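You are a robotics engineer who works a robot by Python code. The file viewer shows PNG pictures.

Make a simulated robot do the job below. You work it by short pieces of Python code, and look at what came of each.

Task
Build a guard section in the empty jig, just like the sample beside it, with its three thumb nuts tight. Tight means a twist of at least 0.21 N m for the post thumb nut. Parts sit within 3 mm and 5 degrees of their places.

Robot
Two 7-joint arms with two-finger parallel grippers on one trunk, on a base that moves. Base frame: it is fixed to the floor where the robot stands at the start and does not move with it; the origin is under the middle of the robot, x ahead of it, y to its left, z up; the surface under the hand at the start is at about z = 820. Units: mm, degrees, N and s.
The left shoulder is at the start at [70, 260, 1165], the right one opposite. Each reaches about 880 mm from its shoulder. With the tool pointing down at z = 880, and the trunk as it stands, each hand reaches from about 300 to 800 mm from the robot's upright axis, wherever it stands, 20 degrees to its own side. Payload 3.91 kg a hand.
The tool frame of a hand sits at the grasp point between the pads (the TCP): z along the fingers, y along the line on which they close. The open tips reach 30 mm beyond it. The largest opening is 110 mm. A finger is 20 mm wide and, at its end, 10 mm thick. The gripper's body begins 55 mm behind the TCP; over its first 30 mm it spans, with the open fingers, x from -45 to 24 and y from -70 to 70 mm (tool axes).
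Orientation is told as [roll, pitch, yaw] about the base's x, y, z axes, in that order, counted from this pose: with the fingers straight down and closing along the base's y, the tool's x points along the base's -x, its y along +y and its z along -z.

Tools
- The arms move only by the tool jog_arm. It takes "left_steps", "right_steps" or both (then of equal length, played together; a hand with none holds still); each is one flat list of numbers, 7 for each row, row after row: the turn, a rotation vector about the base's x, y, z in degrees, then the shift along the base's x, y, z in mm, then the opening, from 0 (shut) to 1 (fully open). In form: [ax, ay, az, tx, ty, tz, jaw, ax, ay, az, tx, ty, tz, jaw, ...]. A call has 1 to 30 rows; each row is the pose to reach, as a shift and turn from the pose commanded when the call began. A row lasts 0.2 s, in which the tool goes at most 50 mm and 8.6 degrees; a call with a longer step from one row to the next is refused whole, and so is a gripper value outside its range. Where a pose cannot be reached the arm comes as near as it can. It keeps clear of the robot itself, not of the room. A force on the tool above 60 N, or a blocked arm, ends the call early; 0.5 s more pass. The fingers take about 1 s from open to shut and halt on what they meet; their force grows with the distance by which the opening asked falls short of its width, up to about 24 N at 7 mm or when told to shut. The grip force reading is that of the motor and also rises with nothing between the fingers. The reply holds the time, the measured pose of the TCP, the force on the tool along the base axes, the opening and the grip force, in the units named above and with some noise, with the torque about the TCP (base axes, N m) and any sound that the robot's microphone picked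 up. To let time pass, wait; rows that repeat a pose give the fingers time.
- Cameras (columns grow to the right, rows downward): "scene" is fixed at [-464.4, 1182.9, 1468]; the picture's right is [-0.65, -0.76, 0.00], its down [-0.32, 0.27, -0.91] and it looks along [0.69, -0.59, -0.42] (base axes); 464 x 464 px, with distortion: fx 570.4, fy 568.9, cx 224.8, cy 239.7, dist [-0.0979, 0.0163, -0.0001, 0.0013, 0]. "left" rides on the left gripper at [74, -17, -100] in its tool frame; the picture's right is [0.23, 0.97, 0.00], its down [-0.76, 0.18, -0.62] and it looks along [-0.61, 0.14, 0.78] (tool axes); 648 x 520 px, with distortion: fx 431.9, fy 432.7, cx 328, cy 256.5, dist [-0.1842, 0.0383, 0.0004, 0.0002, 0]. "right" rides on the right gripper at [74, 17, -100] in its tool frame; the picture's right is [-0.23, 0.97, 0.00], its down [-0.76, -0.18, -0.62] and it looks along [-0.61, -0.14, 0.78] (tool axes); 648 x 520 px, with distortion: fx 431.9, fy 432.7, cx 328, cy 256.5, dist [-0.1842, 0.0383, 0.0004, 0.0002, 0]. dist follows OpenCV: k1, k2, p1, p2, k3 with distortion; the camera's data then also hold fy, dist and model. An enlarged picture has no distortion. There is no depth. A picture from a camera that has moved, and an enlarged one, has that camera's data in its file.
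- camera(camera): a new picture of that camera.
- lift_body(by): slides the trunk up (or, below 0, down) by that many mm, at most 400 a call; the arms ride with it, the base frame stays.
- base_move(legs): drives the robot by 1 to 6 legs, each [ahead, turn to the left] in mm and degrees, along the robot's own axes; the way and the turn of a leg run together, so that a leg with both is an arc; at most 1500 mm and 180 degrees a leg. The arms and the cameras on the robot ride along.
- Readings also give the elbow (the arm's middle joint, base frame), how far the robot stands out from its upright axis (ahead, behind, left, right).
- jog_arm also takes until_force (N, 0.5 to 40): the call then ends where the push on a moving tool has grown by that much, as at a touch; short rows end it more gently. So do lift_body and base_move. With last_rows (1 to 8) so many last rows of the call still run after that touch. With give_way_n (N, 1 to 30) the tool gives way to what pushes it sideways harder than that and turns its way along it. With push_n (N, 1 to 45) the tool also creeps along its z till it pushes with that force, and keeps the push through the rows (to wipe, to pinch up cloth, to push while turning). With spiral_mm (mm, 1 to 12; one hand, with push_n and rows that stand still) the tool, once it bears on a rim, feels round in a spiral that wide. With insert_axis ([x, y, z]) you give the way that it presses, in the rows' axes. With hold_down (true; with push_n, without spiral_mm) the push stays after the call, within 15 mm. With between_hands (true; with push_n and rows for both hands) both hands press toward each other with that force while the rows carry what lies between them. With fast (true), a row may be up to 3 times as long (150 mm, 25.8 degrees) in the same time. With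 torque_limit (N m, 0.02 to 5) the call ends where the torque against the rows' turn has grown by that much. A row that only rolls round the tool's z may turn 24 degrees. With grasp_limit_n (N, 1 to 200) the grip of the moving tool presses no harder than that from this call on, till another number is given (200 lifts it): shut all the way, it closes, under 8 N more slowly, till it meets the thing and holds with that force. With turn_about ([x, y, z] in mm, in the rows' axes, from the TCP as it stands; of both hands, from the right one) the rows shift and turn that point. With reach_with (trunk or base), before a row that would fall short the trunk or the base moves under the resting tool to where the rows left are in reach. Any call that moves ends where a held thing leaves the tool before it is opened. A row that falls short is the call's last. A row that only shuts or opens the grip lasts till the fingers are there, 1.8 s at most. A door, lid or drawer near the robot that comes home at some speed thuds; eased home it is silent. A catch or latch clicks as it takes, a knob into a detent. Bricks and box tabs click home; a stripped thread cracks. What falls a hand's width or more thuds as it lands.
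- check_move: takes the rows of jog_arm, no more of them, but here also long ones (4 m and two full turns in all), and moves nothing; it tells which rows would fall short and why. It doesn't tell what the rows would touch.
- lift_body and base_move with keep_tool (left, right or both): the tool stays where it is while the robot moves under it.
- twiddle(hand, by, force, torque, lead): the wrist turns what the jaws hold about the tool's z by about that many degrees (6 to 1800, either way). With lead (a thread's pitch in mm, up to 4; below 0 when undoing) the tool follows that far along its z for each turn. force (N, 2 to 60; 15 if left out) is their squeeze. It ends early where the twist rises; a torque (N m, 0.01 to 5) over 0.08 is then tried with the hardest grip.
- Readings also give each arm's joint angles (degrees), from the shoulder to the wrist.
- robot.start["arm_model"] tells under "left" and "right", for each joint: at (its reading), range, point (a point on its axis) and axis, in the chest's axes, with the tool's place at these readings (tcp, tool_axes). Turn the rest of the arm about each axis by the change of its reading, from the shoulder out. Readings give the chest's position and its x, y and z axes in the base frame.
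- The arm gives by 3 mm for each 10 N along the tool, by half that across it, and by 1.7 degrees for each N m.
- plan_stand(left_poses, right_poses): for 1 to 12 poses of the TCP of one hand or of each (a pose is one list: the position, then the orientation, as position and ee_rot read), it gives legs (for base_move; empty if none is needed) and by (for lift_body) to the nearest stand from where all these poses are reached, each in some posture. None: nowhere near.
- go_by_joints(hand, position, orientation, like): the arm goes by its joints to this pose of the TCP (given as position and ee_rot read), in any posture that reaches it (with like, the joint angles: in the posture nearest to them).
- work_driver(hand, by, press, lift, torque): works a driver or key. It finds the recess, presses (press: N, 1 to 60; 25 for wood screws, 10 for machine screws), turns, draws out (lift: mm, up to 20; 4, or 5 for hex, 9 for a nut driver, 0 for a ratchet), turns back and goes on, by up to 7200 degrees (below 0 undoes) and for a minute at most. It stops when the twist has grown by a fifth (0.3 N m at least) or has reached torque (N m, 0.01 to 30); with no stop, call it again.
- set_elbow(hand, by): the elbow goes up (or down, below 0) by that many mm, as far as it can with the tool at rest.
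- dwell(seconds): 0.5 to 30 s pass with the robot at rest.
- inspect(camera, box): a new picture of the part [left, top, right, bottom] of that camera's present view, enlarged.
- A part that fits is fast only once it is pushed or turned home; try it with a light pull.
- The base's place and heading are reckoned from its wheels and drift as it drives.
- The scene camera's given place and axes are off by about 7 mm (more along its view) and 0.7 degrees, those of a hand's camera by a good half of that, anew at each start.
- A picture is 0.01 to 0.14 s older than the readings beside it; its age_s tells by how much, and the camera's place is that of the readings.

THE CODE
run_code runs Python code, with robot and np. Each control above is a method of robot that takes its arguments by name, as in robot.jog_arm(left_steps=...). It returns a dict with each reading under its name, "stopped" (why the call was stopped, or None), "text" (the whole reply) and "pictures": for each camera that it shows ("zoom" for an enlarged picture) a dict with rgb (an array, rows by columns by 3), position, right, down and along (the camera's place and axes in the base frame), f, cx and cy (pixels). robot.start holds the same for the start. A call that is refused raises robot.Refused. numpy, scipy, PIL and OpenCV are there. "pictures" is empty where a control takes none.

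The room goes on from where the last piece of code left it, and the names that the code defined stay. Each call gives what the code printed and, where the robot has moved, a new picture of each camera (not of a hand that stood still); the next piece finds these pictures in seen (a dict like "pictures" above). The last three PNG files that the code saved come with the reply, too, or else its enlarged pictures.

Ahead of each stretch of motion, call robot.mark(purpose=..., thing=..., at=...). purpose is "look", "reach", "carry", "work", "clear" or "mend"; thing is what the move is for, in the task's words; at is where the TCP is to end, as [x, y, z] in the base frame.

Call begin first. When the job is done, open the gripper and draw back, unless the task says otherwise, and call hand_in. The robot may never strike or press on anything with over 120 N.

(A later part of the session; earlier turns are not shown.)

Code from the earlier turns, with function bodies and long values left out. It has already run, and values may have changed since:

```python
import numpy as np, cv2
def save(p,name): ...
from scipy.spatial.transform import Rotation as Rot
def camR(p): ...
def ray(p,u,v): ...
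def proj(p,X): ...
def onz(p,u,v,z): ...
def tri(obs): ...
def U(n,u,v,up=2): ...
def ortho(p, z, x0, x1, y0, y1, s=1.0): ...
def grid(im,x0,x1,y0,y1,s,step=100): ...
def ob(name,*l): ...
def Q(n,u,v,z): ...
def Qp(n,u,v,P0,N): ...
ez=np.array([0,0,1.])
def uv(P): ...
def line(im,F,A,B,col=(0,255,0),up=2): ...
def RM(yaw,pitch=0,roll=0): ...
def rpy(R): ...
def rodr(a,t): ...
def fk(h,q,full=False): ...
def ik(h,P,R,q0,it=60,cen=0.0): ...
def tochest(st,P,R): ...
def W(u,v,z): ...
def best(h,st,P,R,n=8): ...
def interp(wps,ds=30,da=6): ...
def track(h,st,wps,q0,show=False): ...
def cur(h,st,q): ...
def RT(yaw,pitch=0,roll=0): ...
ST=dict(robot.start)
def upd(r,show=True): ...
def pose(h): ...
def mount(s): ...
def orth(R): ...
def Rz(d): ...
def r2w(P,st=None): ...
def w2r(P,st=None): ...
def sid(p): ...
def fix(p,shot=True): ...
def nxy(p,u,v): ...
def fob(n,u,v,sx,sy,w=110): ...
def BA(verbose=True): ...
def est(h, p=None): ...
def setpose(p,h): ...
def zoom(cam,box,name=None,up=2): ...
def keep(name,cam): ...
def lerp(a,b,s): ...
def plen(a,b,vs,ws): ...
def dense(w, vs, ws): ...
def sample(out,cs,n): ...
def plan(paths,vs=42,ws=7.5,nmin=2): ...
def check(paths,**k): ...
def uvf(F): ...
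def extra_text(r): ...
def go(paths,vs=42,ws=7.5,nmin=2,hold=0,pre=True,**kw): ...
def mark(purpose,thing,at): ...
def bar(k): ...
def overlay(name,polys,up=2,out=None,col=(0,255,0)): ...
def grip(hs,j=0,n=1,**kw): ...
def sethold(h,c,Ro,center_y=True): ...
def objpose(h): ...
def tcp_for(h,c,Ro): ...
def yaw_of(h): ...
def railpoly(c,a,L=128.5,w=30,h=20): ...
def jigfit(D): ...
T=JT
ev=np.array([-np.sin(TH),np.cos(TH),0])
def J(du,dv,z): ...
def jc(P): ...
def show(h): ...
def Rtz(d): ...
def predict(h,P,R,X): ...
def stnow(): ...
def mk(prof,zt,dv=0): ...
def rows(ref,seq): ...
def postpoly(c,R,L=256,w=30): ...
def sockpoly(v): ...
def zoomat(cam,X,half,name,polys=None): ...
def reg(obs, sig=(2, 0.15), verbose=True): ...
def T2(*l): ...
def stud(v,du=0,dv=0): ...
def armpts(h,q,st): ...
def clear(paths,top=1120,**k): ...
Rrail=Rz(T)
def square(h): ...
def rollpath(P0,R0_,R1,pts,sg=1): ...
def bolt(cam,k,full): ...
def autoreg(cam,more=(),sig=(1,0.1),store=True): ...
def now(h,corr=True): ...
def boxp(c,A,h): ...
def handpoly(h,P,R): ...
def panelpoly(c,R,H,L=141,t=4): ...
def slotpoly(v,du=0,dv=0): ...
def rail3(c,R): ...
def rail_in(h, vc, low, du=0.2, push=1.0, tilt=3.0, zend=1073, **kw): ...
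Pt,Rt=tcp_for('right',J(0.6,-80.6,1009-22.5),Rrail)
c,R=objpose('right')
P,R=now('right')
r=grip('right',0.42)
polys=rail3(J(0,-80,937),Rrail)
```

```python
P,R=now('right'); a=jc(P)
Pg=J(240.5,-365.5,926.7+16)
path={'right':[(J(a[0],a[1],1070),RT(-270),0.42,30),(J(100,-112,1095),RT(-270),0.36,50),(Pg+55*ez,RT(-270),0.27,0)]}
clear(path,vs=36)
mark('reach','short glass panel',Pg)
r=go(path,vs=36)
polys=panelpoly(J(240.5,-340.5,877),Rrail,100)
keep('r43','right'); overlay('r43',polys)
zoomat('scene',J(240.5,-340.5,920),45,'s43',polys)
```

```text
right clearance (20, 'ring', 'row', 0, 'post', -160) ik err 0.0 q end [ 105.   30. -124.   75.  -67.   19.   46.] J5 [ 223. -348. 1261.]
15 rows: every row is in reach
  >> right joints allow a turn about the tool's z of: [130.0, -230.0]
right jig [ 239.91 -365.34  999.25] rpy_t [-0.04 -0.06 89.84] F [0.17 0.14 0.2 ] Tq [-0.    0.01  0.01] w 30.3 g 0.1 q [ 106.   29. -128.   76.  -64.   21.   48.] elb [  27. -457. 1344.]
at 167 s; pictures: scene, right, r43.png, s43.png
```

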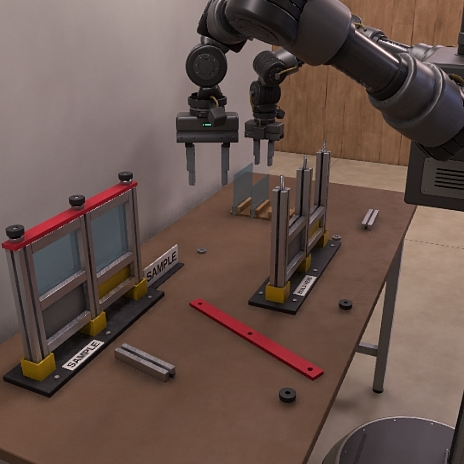

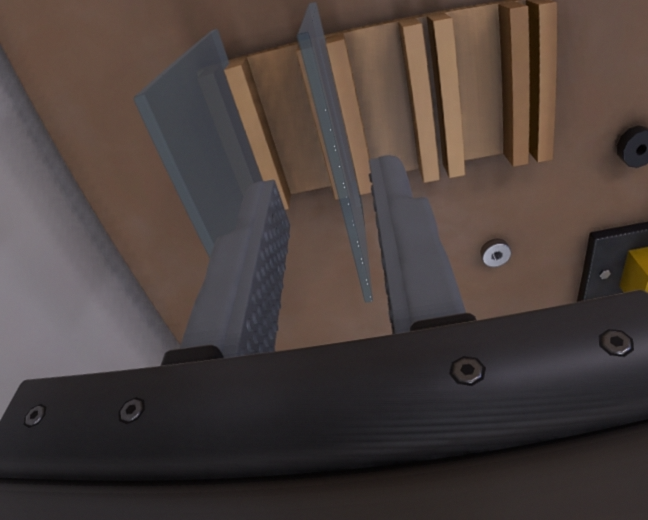

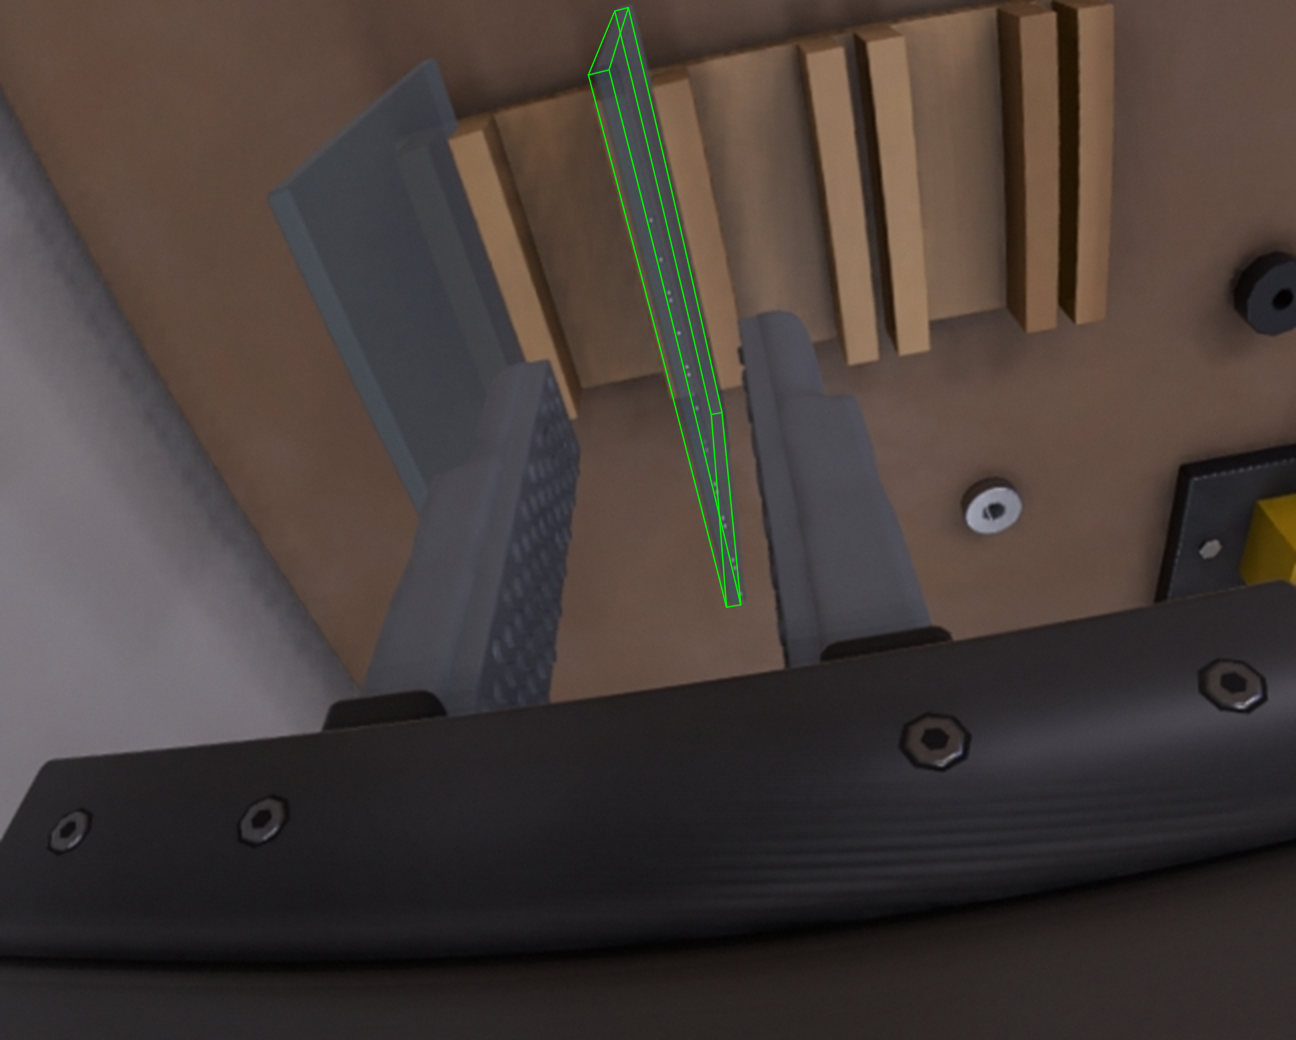

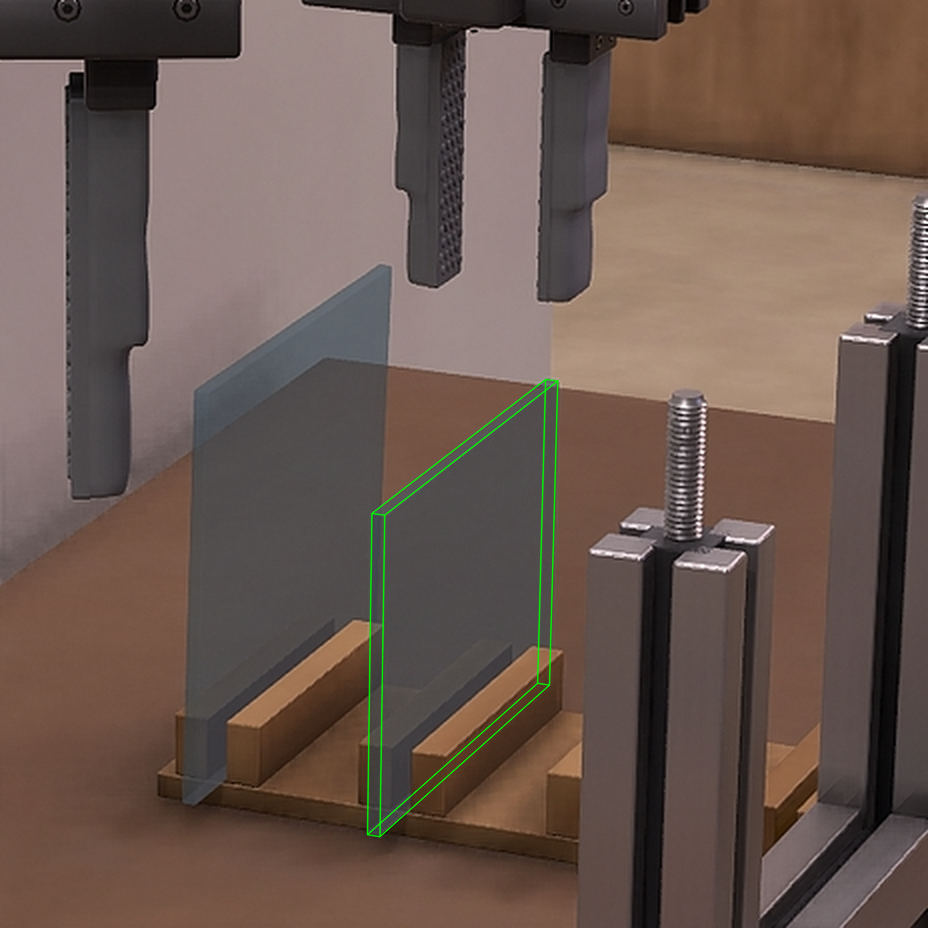

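```python
Pg=J(240.5,-365.5,926.7+15)
r=go({'right':[(Pg,RT(-270),0.22,0)]},vs=20)
r=grip('right',0)
sethold('right',J(240.5,-340.5,876.8),Rrail); square('right')
c,R=objpose('right'); print(jc(c),np.degrees(Rot.from_matrix(Rz(-T)@R).as_rotvec()))
zoomat('scene',J(240.5,-340.5,900),40,'s44',panelpoly(c,R,100))
```

```text
5 rows: every row is in reach
  >> right joints allow a turn about the tool's z of: [130.0, -230.0]
right jig [ 239.83 -365.37  941.63] rpy_t [ 0.18 -0.1  89.88] F [ 0.94  0.12 -0.2 ] Tq [-0.03  0.    0.01] w 24.1 g 0.1 q [  99.   29. -126.   73.  -62.   17.   46.] elb [  40. -452. 1304.]
  >> right joints allow a turn about the tool's z of: [130.0, -230.0]
right jig [ 240.15 -365.41  941.43] rpy_t [ 0.18 -0.1  89.88] F [-0.22 -1.44  0.5 ] Tq [-0.02 -0.02  0.05] w 4.2 g 24.2 q [  99.   29. -126.   73.  -62.   17.   46.] elb [  40. -452. 1304.]
right object in tool [-24.8    0.    64.67]
[ 240.  -340.5  876.8] [-0.    0.18 -0.12]
at 170 s; pictures: scene, right, s44.png
```

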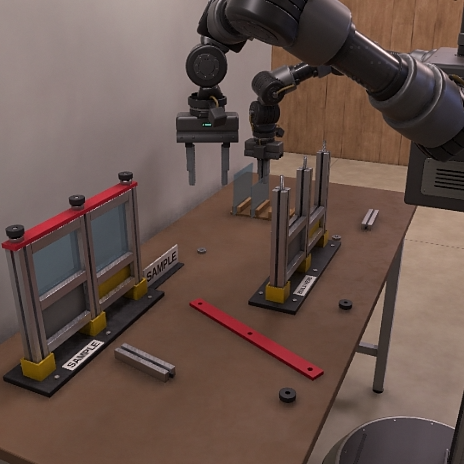

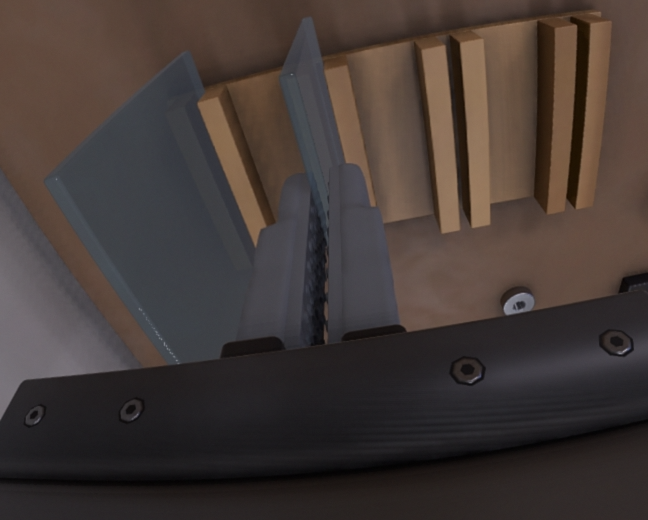

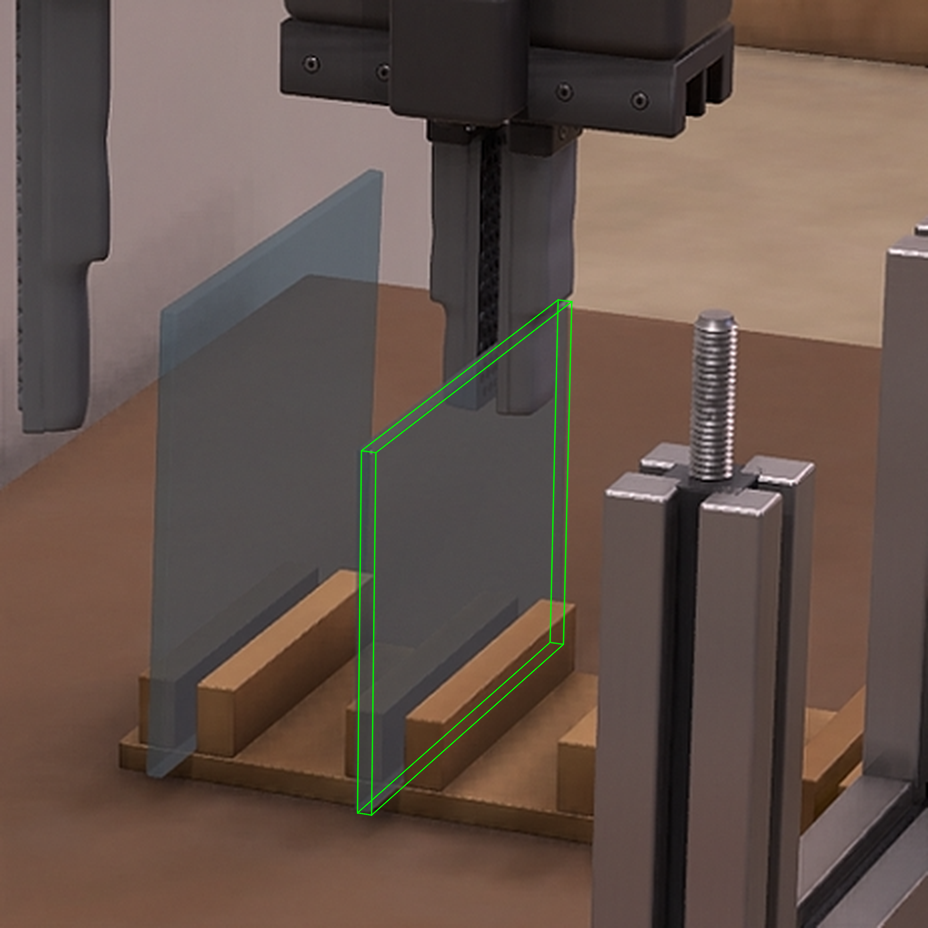

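```python
P,R=now('right')
Ph,Rh=tcp_for('right',J(0.3,80,1149),Rrail)
mark('carry','short glass panel',Ph)
r=go({'right':[(P+30*ez,R,0,0)]},vs=9)
print(ST['right_width'])
if ST['right_width']>3:
    wp=[tcp_for('right',J(235,-335,960),Rrail)+(0,40),tcp_for('right',J(130,-120,1130),Rrail)+(0,80),tcp_for('right',J(48,80,1153),Rrail)+(0,22),(Ph,Rh,0,0)]
    clear({'right':wp},vs=32)
    r=go({'right':wp},vs=32)
    autoreg('right')
    c,R=objpose('right'); print(jc(c),np.degrees(Rot.from_matrix(Rz(-T)@R).as_rotvec()))
    polys=panelpoly(c,R,100)+slotpoly(0)+slotpoly(160)
    zoomat('right',J(0,15,1095),70,'r45',polys)
    zoomat('scene',J(0,80,1120),50,'s45',polys)
```

```text
6 rows: every row is in reach
  >> right joints allow a turn about the tool's z of: [130.0, -230.0]
right jig [ 240.17 -365.82  970.64] rpy_t [ 0.21 -0.04 89.92] F [ 0.48  0.33 -0.7 ] Tq [-0.01 -0.    0.02] w 4.1 g 24.1 q [ 102.   29. -125.   75.  -64.   18.   46.] elb [  35. -458. 1324.]
4.1
  right clearance (188, 'ring', 'row', 8, 'post', -160) ik err 0.0 q end [134. -11. -99.  97. -65.  40. 114.] J5 [ -45.   34. 1463.]
21 rows: every row is in reach
  >> right joints allow a turn about the tool's z of: [60.0, -230.0]
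right jig [   0.1    55.35 1213.89] rpy_t [-0.07  0.02 89.89] F [-0.45  0.21 -1.5 ] Tq [-0.01  0.03  0.  ] w 4.1 g 23.4 q [132. -11. -96.  97. -68.  39. 114.] elb [ -32. -191. 1511.]
  bolt bLn 62 [ 0.27 -0.86]
  bolt bLf 60 [ 0.34 -0.81]
reg right shift uvz [-0.16  0.45  0.02] rot [-0.03  0.02  0.01] rms 0.04
[   0.02   80.68 1149.29] [-0.08 -0.05 -0.11]
at 176 s; pictures: scene, right, r45.png, s45.png
```

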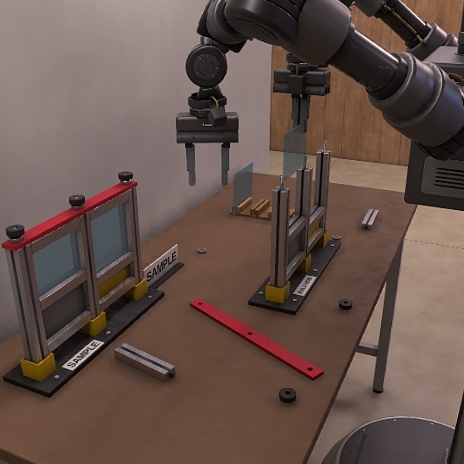

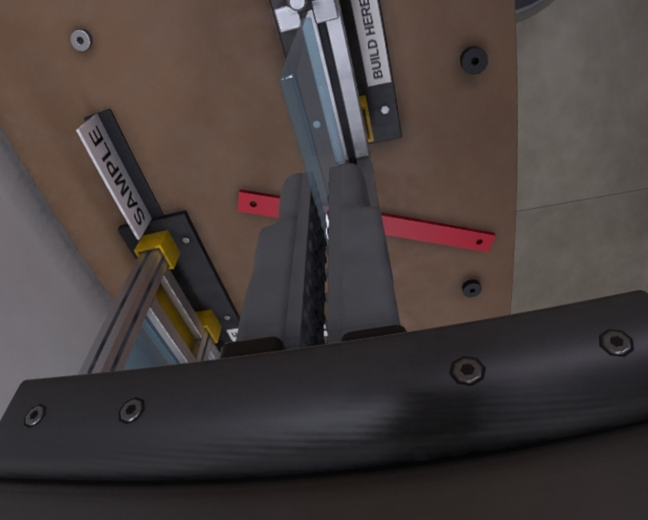

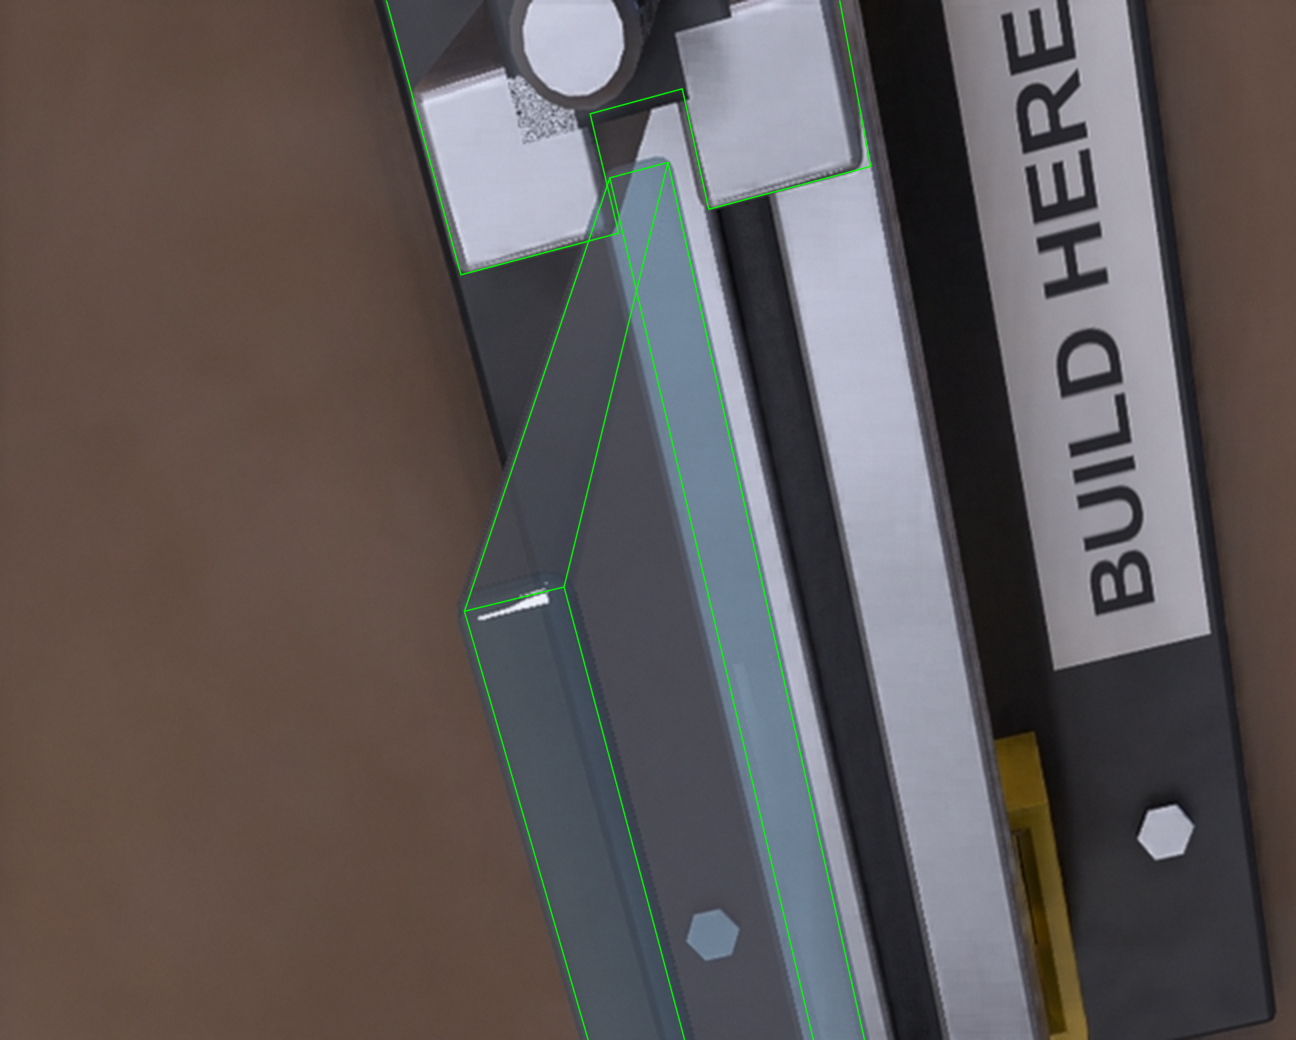

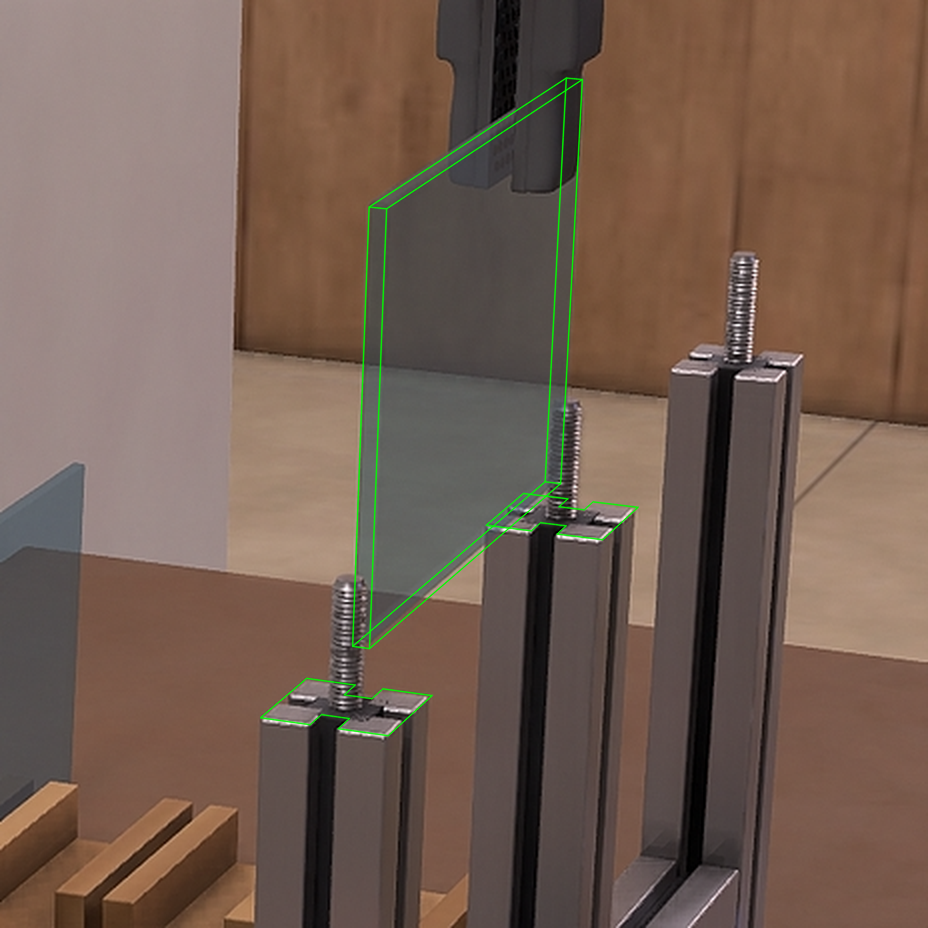

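```python
wp=[tcp_for('right',J(0.15,80.4,1132),Rrail)+(0,2)]
Pe,Re=tcp_for('right',J(0.15,80.4,1020.5),Rrail)
mark('work','short glass panel',Pe)
r=go({'right':wp+[(Pe,Re,0,0)]},vs=6,until_force=4); print(r['stopped'])
c,R=objpose('right'); print(jc(c),np.degrees(Rot.from_matrix(Rz(-T)@R).as_rotvec()))
zoomat('scene',J(0,80,1020),45,'s46',panelpoly(c,R,100))
```

```text
24 rows: every row is in reach
STOPPED: stopped in row 24 (right hand): the force on the tool changed by as much as was asked; the commanded pose now lies on the row's line, as far along as the tool got
  >> right joints allow a turn about the tool's z of: [50.0, -140.0]
  >> stopped in row 24 (right hand): the force on the tool changed by as much as was asked; the commanded pose now lies on the row's line, as far along as the tool got
right jig [   1.1    56.02 1085.61] rpy_t [-0.04 -0.09 89.9 ] F [-0.63  0.07  0.2 ] Tq [0.   0.01 0.  ] w 4.1 g 24.0 q [ 118.  -14. -104.  103.  -63.   22.  119.] elb [  16. -173. 1430.]
stopped in row 24 (right hand): the force on the tool changed by as much as was asked; the commanded pose now lies on the row's line, as far along as the tool got
[   1.19   80.92 1020.98] [-0.01 -0.04 -0.1 ]
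at 182 s; pictures: scene, right, s46.png
```

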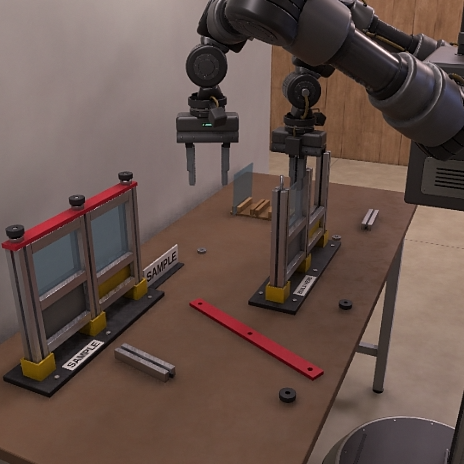

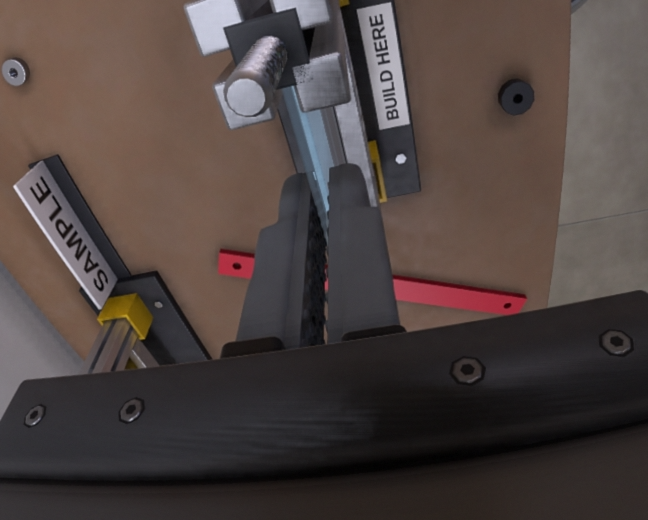

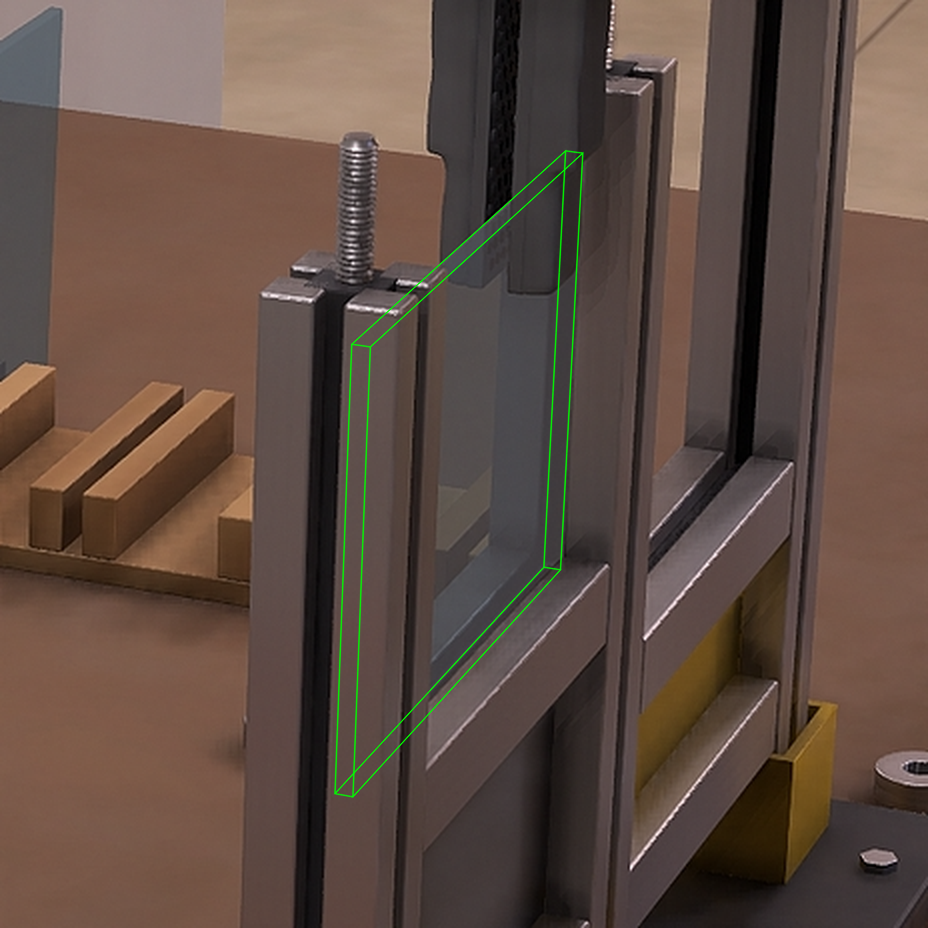

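```python
P,R=now('right'); a=jc(P)
mark('clear','short glass panel',P+50*ez)
r=grip('right',0.22)
Pg=J(299.5,-365.3,957+15)
path={'right':[(J(a[0],a[1],1128),RT(-270),0.22,18),(J(110,30,1135),RT(-270),0.25,70),(J(285,-330,1075),RT(-270),0.27,40),(Pg+55*ez,RT(-270),0.27,0)]}
clear(path,vs=40)
mark('reach','tall glass panel',Pg)
r=go(path,vs=40)
Rtall=rodr(ev,np.radians(-1.76))@Rrail
ct=J(298.3,-340.3,892); print(jc(ct+Rtall[:,2]*65))
polys=panelpoly(ct,Rtall,130)
keep('r47','right'); overlay('r47',polys)
zoomat('scene',J(298,-340.5,920),45,'s47',polys)
zoomat('scene',J(0,80,1020),45,'s47b',panelpoly(J(0,80,1022),Rrail,100))
```

```text
>> right joints allow a turn about the tool's z of: [50.0, -140.0]
right jig [   0.87   56.23 1085.45] rpy_t [-0.03 -0.08 89.89] F [ 0.85 -0.06 -0.3 ] Tq [ 0.01 -0.02 -0.01] w 24.1 g 0.0 q [ 118.  -14. -104.  103.  -63.   22.  119.] elb [  16. -173. 1430.]
  right clearance (85, 'ring', 'row', 0, 'post', 0) ik err 0.0 q end [ 104.   19. -132.   52.  -68.   33.   35.] J5 [ 275. -331. 1282.]
18 rows: every row is in reach
  >> right joints allow a turn about the tool's z of: [150.0, -220.0]
right jig [ 298.87 -367.01 1026.92] rpy_t [ 0.05  0.07 90.11] F [-0.47 -0.78 -0.2 ] Tq [0.02 0.01 0.02] w 29.1 g 0.0 q [ 105.   19. -133.   52.  -67.   34.   36.] elb [  55. -396. 1342.]
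[ 296.3  -340.3   956.97]
at 187 s; pictures: scene, right, r47.png, s47.png, s47b.png
```

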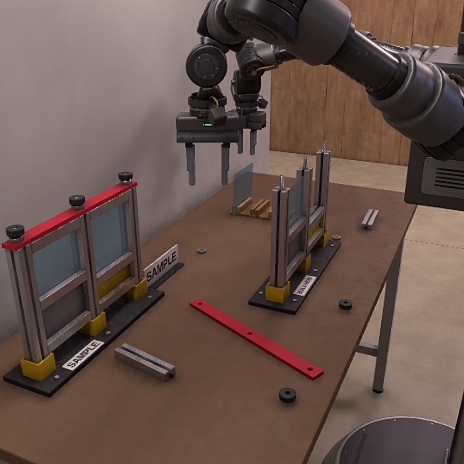

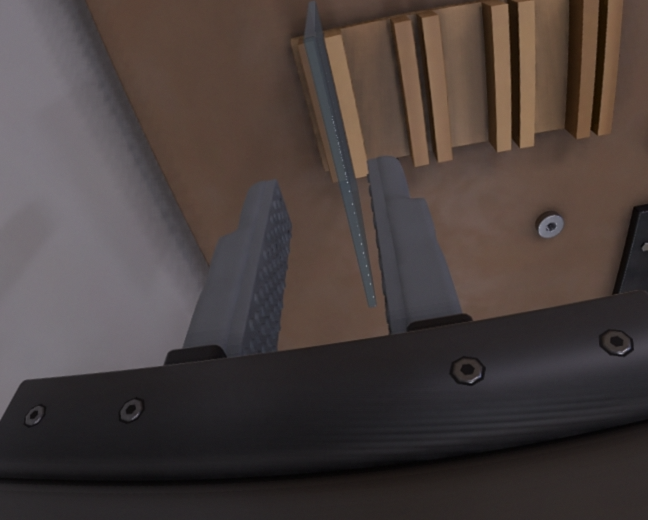

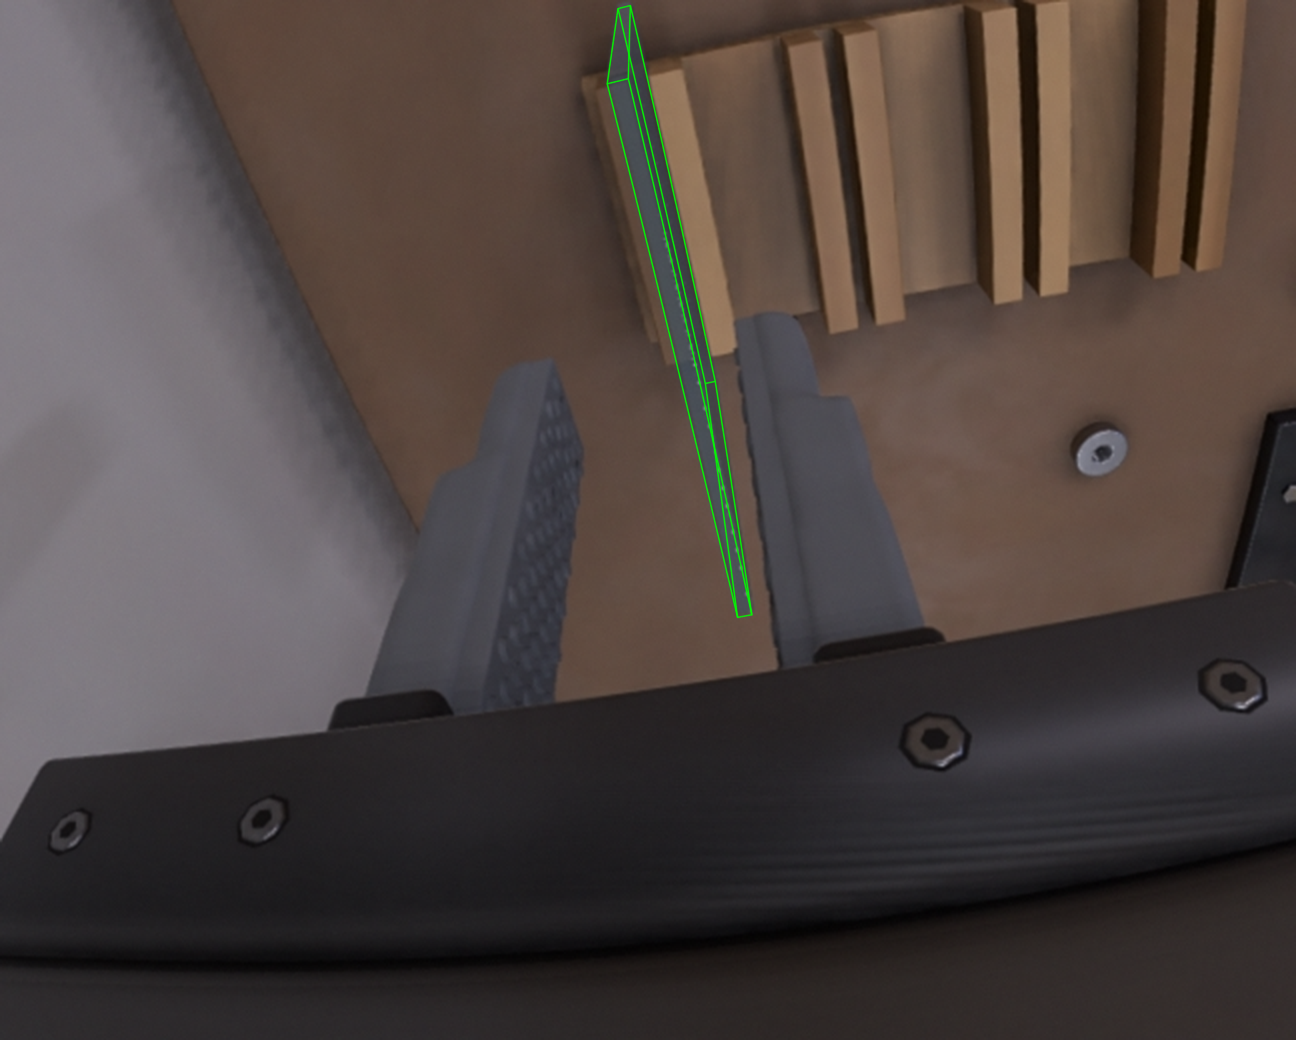

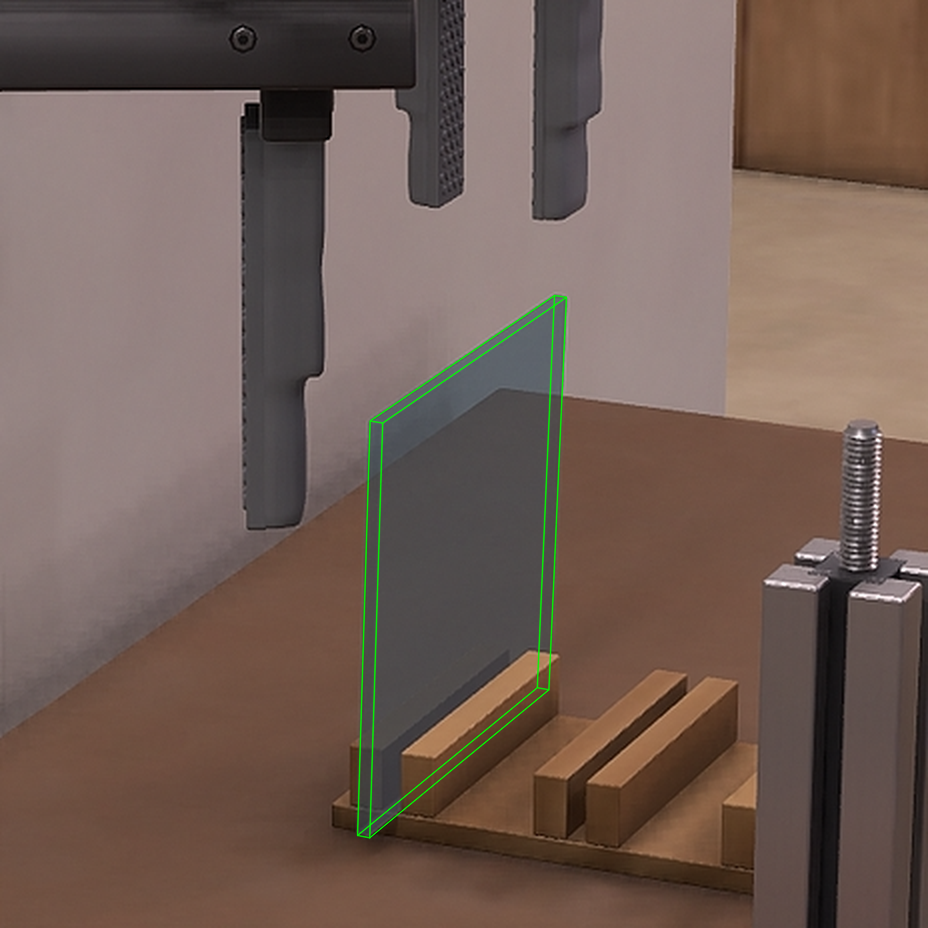

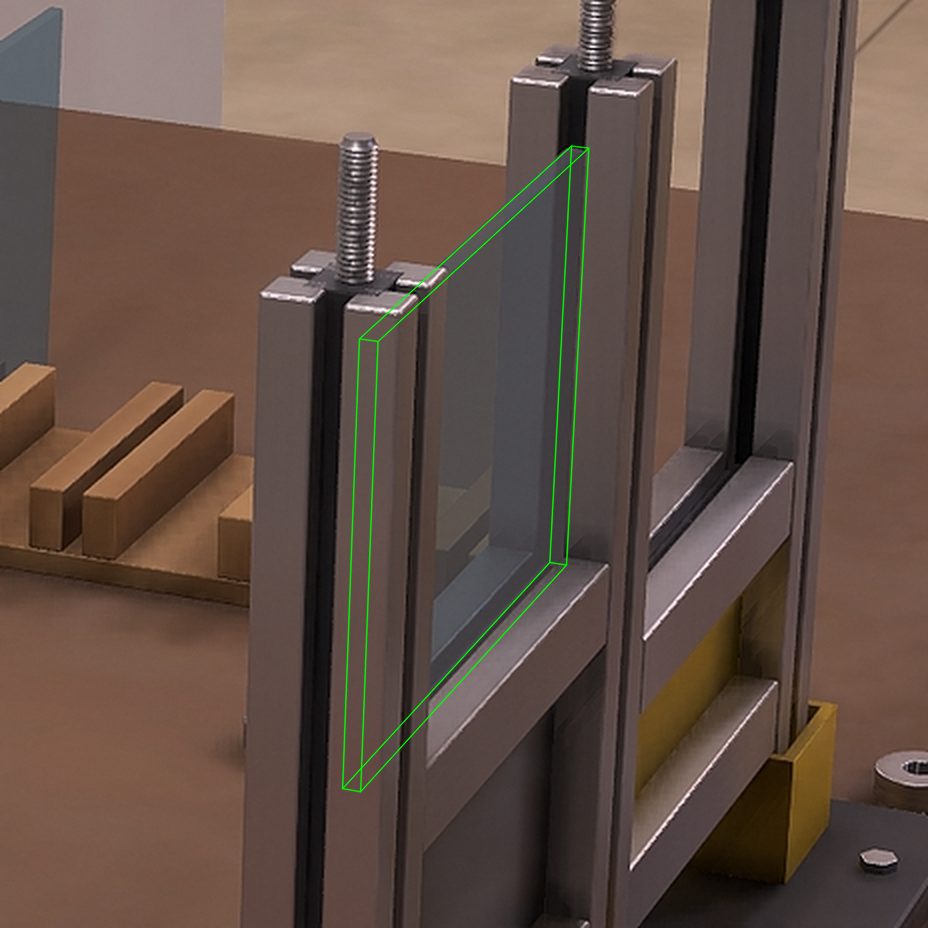

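```python
Pg=J(299.8,-365.3,957+14.5)
r=go({'right':[(Pg,RT(-270),0.22,0)]},vs=20)
r=grip('right',0)
sethold('right',J(299.8,-340.3,892),Rrail); square('right')
c,R=objpose('right'); print(jc(c),np.degrees(Rot.from_matrix(Rz(-T)@R).as_rotvec()))
zoomat('scene',J(298,-340.5,900),40,'s48',panelpoly(c,R,130))
P,R=now('right')
Ph,Rh=tcp_for('right',J(0.3,-80,1099+65),Rrail)
if 3<ST['right_width']<6:
    mark('carry','tall glass panel',Ph)
    r=go({'right':[(P+30*ez,R,0,0)]},vs=9)
    if ST['right_width']>3:
        wp=[tcp_for('right',J(292,-335,975),Rrail)+(0,40),tcp_for('right',J(150,-170,1140),Rrail)+(0,70),tcp_for('right',J(48,-80,1168),Rrail)+(0,22),(Ph,Rh,0,0)]
        clear({'right':wp},vs=32)
        r=go({'right':wp},vs=32)
        autoreg('right')
        c,R=objpose('right'); print(jc(c),np.degrees(Rot.from_matrix(Rz(-T)@R).as_rotvec()))
        polys=panelpoly(c,R,130)+slotpoly(0)+slotpoly(-160)
        zoomat('right',J(0,-145,1095),70,'r49',polys)
        zoomat('scene',J(0,-80,1140),50,'s49',polys)
```

```text
5 rows: every row is in reach
  >> right joints allow a turn about the tool's z of: [150.0, -220.0]
right jig [ 299.63 -364.73  973.31] rpy_t [ 0.07  0.08 90.05] F [-0.38  0.61 -1.  ] Tq [ 0.05  0.02 -0.03] w 25.2 g 0.0 q [  98.   19. -129.   49.  -66.   29.   34.] elb [  62. -393. 1299.]
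  >> right joints allow a turn about the tool's z of: [150.0, -220.0]
right jig [ 299.83 -364.75  973.16] rpy_t [ 0.01  0.08 90.04] F [-0.19  0.31  0.5 ] Tq [ 0.01 -0.    0.01] w 4.2 g 23.6 q [  98.   19. -129.   49.  -66.   29.   34.] elb [  62. -392. 1298.]
right object in tool [-24.56   0.    81.13]
[ 299.81 -340.3   892.  ] [-0.    0.01  0.04]
6 rows: every row is in reach
  >> right joints allow a turn about the tool's z of: [150.0, -220.0]
right jig [ 299.78 -364.64 1002.59] rpy_t [ 0.03  0.03 90.12] F [-0.26 -0.32 -0.6 ] Tq [-0.06  0.02  0.02] w 4.2 g 24.0 q [ 101.   19. -129.   50.  -68.   31.   34.] elb [  59. -394. 1319.]
  right clearance (214, 'upper', 'row', 0, 'post', -160) ik err 0.0 q end [ 139.   13. -100.  119.  -65.   42.  111.] J5 [ -48. -123. 1493.]
19 rows: every row is in reach
  >> right joints allow a turn about the tool's z of: [60.0, -290.0]
right jig [   1.17 -105.51 1245.11] rpy_t [ 0.04  0.11 90.09] F [-0.53 -0.2  -1.4 ] Tq [-0.04 -0.01  0.01] w 4.2 g 23.8 q [ 139.   13. -101.  120.  -65.   41.  112.] elb [ -52. -355. 1547.]
  bolt bMn 62 [-0.3  -1.12]
  bolt bMf 60 [-0.17 -1.23]
  bolt bLn 62 [-0.53 -0.77]
reg right shift uvz [ 0.06  1.03 -0.61] rot [-0.03 -0.03  0.01] rms 0.12
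[   1.24  -80.   1163.38] [-0.01  0.02  0.06]
at 195 s; pictures: scene, right, s48.png, r49.png, s49.png
```

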